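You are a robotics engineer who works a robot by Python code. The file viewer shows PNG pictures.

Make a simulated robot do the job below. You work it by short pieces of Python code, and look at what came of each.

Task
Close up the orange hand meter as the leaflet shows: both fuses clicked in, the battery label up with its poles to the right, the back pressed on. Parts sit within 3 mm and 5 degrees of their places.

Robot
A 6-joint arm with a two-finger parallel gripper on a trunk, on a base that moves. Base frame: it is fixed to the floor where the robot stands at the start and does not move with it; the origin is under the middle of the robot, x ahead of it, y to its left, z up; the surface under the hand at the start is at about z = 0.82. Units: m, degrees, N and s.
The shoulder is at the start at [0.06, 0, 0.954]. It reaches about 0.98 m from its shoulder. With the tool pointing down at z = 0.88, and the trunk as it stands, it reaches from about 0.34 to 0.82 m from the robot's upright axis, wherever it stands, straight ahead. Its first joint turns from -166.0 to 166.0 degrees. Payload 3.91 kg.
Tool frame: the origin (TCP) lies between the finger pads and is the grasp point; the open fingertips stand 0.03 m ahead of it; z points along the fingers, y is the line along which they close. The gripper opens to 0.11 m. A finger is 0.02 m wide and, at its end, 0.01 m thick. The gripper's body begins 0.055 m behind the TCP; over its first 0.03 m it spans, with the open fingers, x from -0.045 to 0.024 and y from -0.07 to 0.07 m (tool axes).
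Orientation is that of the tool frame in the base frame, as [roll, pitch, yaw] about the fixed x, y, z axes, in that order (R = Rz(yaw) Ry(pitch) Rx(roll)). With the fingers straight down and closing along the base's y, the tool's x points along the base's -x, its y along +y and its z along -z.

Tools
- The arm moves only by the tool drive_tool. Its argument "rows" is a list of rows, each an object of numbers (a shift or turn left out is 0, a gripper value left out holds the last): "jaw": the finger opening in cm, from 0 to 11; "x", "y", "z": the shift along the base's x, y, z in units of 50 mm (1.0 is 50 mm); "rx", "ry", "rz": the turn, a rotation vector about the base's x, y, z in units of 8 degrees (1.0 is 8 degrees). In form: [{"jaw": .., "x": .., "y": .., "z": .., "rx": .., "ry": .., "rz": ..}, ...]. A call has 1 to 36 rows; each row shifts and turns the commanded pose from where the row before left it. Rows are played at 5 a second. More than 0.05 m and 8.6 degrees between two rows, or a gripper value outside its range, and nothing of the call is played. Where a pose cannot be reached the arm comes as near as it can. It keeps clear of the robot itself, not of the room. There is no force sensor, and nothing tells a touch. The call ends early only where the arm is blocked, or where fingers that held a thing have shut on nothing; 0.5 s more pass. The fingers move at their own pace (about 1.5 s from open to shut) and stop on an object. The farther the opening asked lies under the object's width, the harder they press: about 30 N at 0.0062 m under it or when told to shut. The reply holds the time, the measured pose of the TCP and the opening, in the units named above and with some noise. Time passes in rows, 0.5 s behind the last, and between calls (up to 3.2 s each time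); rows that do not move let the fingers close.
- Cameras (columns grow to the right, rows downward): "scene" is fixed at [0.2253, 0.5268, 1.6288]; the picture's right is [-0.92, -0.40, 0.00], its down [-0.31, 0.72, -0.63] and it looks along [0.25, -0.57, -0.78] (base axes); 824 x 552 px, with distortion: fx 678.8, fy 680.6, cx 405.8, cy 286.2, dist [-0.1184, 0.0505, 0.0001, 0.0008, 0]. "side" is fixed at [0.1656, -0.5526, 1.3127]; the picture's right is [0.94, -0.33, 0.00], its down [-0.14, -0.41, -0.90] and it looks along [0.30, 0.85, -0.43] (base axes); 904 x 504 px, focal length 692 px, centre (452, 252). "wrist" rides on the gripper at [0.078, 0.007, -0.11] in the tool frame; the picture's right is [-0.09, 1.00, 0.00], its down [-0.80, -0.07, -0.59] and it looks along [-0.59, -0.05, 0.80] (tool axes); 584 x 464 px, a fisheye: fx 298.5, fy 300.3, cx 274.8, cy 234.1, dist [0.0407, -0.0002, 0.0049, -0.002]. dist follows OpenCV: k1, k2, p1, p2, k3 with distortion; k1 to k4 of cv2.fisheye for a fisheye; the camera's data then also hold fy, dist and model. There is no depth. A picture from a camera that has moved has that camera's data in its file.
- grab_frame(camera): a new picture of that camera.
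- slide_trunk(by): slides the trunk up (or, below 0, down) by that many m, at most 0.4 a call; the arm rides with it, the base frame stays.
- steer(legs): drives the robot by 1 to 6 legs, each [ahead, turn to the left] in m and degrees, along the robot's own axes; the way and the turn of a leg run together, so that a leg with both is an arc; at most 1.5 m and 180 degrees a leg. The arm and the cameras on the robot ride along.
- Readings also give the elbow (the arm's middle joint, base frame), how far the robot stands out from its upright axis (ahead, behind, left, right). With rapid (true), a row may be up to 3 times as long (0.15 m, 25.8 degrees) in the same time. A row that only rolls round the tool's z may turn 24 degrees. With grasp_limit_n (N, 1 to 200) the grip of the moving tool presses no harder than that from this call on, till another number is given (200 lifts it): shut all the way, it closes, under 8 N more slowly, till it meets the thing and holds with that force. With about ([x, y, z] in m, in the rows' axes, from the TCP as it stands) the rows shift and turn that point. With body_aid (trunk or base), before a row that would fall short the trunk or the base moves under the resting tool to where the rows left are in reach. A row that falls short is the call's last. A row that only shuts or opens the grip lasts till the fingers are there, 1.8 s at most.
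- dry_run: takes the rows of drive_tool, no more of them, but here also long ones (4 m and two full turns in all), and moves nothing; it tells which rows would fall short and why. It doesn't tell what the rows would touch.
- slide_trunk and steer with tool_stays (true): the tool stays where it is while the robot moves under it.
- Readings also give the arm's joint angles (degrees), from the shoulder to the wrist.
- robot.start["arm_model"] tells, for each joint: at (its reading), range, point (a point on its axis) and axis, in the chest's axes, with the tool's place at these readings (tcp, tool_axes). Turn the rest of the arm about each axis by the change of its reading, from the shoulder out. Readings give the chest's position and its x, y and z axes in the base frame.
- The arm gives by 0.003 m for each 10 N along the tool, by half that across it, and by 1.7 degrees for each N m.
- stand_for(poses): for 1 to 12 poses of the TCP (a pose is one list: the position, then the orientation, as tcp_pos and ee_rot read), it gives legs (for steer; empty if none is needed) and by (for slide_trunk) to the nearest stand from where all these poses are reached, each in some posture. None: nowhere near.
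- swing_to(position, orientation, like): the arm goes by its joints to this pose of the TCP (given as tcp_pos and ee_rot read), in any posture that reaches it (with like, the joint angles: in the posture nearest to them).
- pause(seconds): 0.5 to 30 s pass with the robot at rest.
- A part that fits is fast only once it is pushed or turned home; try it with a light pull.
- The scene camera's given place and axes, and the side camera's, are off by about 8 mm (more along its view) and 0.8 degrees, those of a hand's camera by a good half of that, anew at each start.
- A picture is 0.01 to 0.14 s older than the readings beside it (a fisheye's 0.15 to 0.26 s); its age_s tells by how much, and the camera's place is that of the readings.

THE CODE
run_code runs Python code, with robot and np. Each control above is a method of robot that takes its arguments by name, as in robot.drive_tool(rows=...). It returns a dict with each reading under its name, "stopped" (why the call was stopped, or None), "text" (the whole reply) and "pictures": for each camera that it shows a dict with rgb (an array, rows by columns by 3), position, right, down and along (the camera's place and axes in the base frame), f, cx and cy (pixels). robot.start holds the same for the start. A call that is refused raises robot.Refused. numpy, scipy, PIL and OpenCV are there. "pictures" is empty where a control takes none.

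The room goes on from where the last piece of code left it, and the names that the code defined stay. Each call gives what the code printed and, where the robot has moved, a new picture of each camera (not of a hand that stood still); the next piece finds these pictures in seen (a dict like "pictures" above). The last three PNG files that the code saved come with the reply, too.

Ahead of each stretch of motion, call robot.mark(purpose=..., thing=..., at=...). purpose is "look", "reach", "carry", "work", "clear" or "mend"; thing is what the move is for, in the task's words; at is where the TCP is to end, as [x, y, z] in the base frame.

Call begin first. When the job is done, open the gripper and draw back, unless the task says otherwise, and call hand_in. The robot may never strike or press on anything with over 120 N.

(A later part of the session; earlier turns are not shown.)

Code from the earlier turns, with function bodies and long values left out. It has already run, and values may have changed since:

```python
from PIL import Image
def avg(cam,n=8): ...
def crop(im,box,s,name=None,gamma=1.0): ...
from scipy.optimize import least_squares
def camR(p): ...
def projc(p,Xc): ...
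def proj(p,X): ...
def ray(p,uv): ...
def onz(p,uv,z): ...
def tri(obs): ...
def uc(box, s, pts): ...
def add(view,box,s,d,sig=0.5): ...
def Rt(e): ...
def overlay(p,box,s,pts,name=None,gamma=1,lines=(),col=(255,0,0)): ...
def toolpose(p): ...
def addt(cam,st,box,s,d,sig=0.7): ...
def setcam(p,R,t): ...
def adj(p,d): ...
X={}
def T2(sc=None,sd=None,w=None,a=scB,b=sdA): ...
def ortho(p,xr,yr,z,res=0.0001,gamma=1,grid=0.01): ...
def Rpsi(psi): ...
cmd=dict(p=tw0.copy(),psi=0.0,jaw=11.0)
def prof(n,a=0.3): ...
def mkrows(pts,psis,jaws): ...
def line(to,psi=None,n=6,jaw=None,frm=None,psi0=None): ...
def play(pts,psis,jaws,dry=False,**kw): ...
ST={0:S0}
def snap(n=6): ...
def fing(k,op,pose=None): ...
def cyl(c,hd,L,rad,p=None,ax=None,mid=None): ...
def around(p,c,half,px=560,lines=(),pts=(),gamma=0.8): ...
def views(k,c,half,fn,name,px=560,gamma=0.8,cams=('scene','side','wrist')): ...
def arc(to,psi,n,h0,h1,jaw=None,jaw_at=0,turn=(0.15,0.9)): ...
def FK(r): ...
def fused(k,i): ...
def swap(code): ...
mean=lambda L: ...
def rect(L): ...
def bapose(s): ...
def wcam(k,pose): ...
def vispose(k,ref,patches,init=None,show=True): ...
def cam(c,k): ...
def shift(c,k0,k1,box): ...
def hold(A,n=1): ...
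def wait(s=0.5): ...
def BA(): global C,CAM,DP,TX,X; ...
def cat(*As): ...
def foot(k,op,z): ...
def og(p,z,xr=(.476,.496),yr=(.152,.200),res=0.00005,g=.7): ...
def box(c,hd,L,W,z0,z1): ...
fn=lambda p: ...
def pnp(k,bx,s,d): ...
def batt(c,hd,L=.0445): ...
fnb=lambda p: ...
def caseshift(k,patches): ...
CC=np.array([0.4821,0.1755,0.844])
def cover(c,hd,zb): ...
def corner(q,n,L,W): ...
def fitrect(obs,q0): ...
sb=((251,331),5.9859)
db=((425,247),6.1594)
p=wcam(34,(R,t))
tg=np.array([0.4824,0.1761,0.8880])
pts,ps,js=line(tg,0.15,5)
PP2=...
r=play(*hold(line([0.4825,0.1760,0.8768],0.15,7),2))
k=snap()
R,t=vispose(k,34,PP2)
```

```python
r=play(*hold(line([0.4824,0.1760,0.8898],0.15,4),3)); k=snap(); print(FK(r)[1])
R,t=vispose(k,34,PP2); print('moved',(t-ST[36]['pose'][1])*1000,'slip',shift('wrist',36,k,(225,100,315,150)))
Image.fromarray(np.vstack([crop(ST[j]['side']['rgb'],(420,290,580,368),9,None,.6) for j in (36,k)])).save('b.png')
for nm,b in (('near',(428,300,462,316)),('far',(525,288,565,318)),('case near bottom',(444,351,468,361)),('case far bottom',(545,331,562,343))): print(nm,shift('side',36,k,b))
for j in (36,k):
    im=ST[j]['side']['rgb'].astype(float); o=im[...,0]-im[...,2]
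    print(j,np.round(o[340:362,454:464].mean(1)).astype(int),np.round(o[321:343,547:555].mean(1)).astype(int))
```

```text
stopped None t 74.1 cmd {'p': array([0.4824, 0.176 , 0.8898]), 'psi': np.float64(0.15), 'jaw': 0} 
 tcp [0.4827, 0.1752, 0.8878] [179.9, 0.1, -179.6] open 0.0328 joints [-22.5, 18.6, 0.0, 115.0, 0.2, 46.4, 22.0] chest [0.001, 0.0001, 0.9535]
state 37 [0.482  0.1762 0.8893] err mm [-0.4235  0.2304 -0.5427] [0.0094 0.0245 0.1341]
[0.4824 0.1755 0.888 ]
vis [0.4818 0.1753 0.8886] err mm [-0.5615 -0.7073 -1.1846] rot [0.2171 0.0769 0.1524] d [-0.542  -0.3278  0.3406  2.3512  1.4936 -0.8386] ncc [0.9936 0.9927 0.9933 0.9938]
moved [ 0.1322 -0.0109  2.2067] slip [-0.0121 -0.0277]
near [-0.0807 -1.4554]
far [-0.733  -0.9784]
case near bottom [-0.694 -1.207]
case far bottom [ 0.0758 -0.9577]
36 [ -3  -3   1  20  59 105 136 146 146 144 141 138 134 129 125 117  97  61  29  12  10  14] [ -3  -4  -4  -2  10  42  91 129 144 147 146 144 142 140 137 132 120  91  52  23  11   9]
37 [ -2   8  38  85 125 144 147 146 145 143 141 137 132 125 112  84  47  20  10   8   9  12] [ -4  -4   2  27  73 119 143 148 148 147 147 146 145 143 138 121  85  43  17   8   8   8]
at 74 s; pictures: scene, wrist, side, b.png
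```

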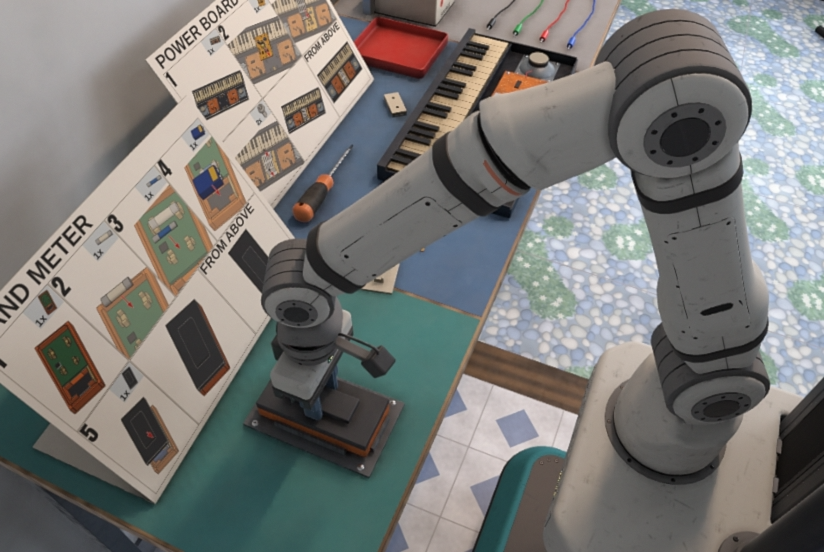

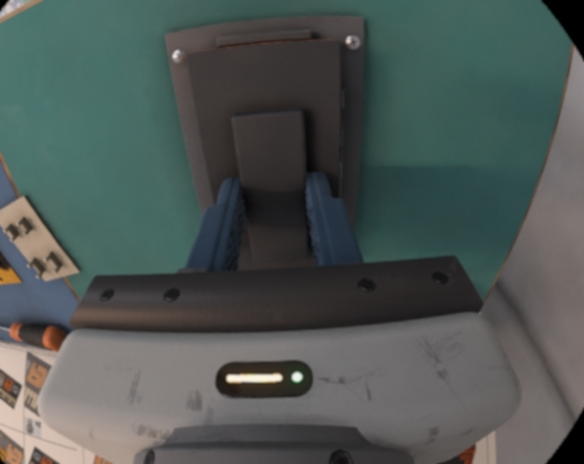

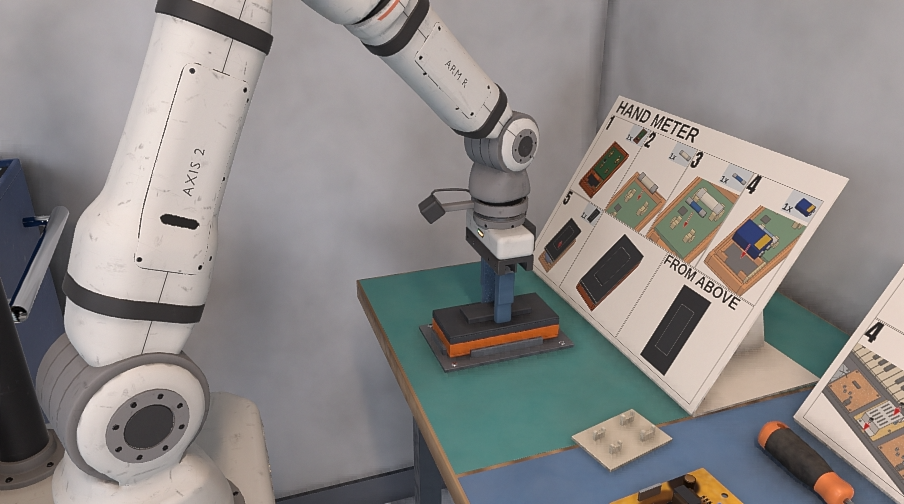

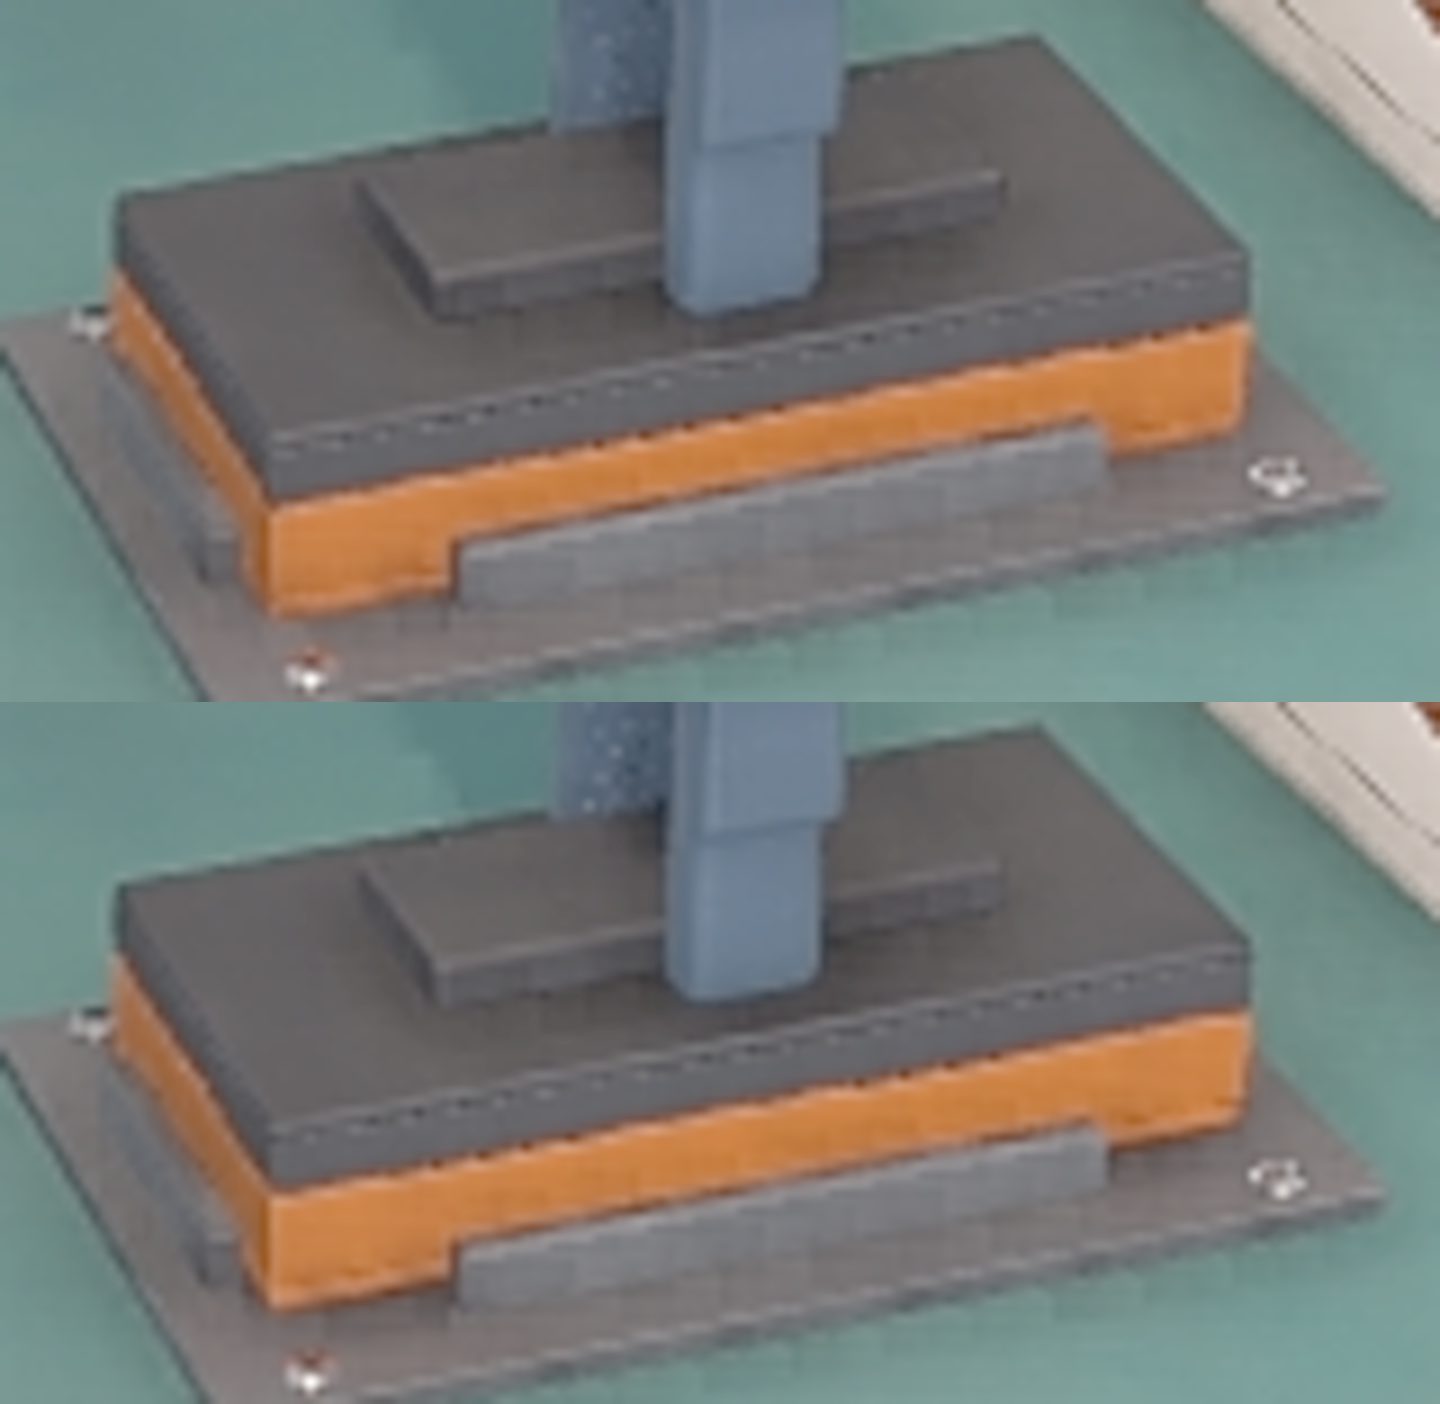

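```python
robot.mark(purpose='clear',thing='back',at=[0.465,0.16,1.0])
A=line([0.4824,0.1760,0.8858],0.15,3); d=A[0][-1]
B=line([0.465,0.16,1.0],0.15,8,frm=d)
for i,p in enumerate(B[0]):
    f=np.clip((p[2]-0.90)/0.10,0,1); p[:2]=d[:2]+(np.array([0.465,0.16])-d[:2])*f
B[2][2]=8.0
r=play(*cat(hold(A,1),([d],[0.15],[5.0]),B)); k=snap()
views(k,CC+[0,0,.008],0.092,lambda p:cover(CC,.28,.8445),'a.png',gamma=.55,px=850,cams=('scene','side'))
Image.fromarray(np.hstack([crop(ST[j]['side']['rgb'],(410,280,700,490),3) for j in (0,k)])).save('b.png')
```

```text
stopped None t 77.6 cmd {'p': array([0.465, 0.16 , 1.   ]), 'psi': np.float64(0.15), 'jaw': 8.0} 
 tcp [0.4651, 0.1599, 0.9997] [179.9, 0.1, -179.6] open 0.0801 joints [-21.5, 7.7, 0.0, 110.4, 0.1, 61.8, 21.1] chest [0.0008, 0.0001, 0.9535]
state 38 [0.4646 0.16   0.9997] err mm [-0.3632  0.0175 -0.2758] [0.0573 0.0448 0.1305]
box (251, 331) s 5.985915492957746
box (425, 247) s 6.159420289855072
at 78 s; pictures: scene, wrist, side, a.png, b.png
```

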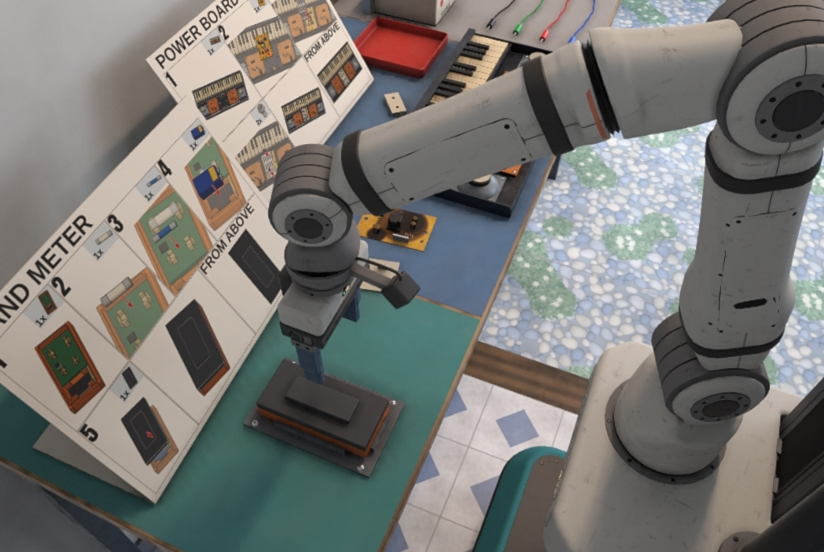

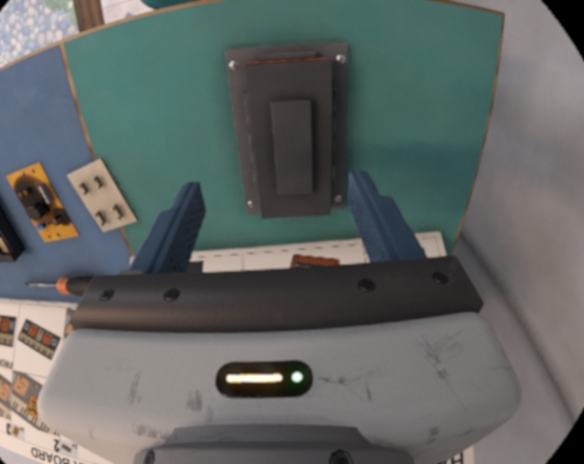

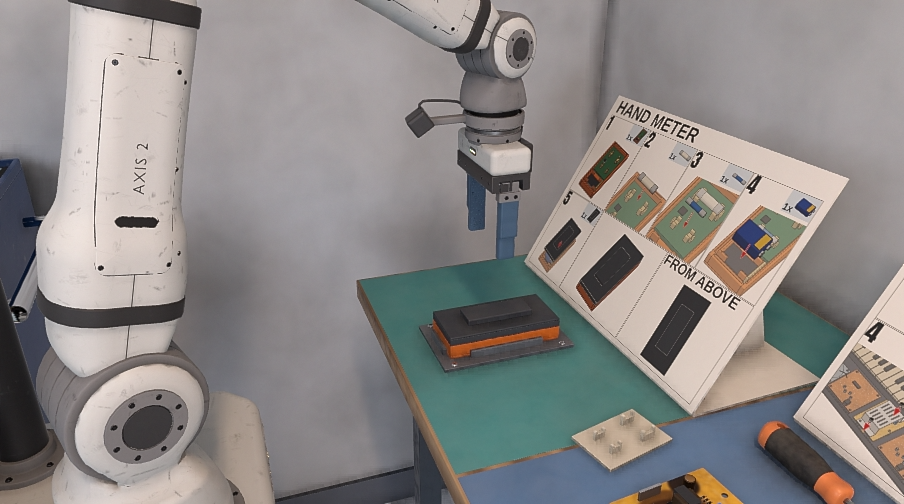

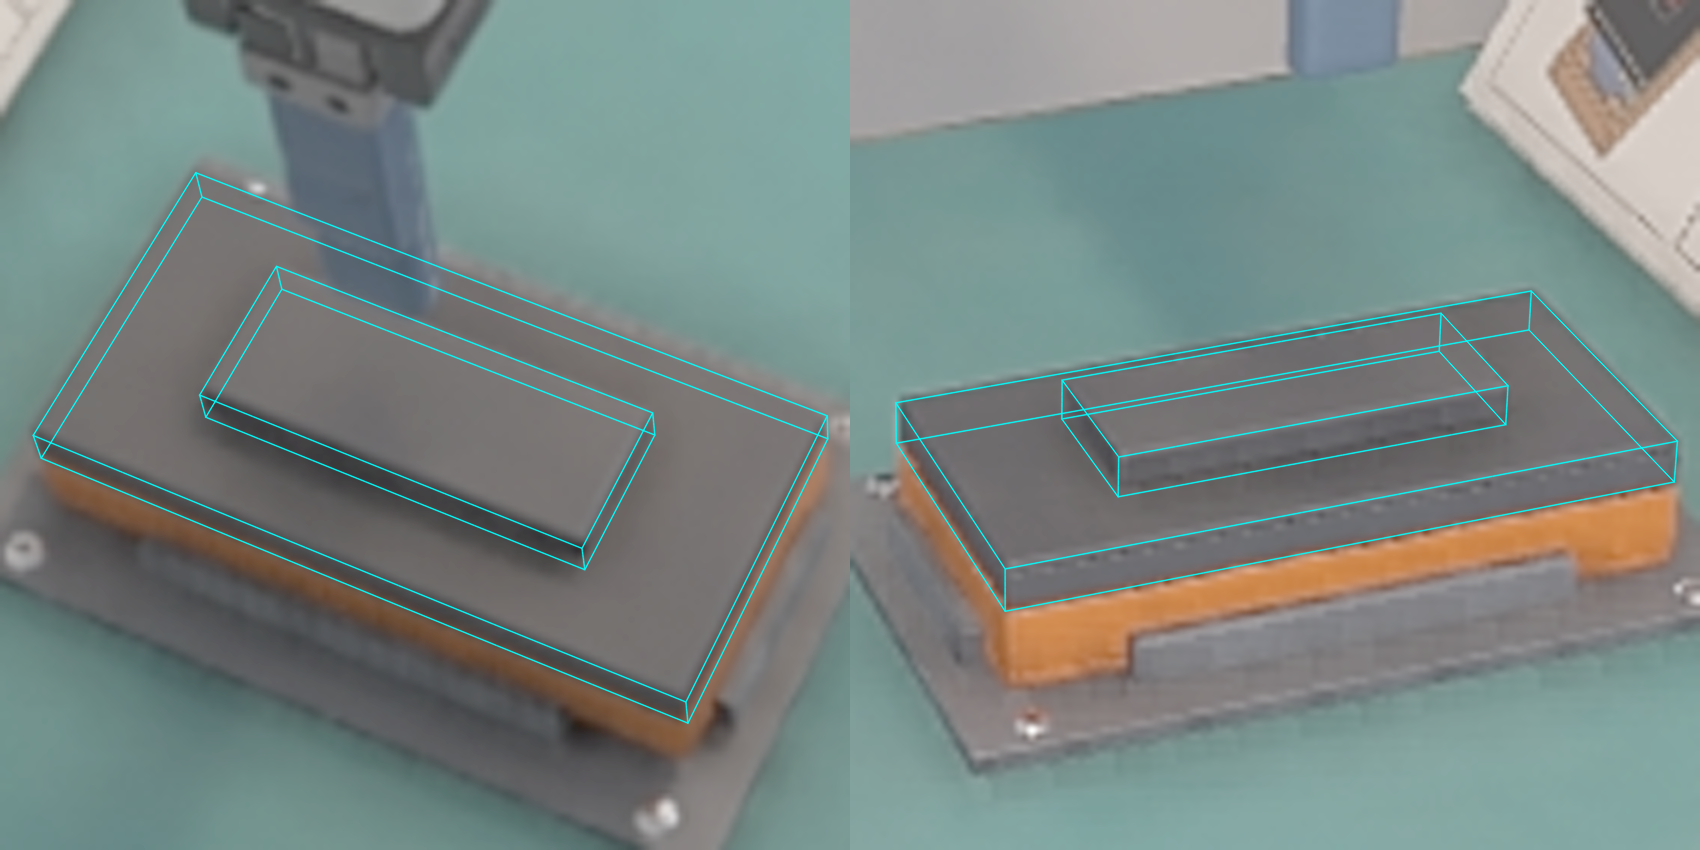

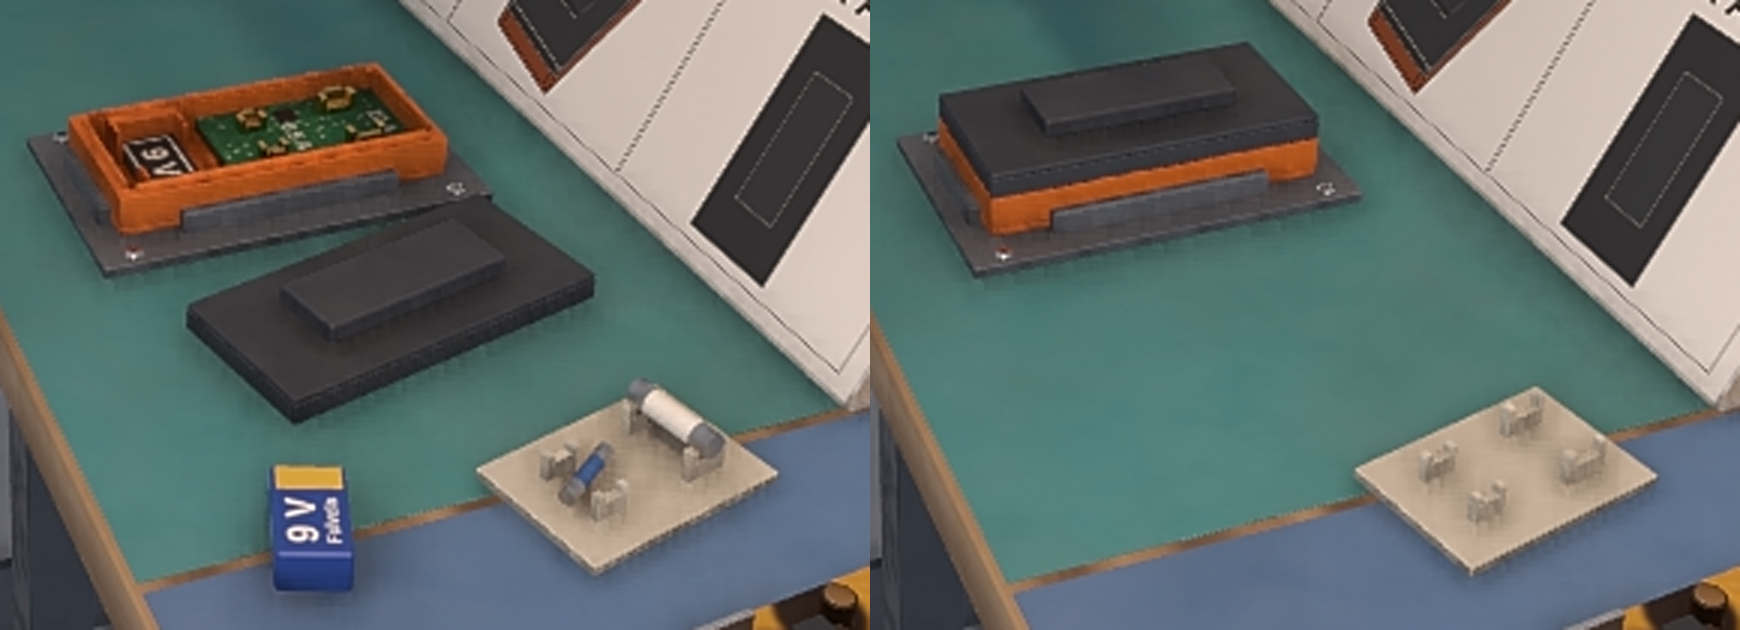

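Request:
hand_in()

```text
Handed in.
```

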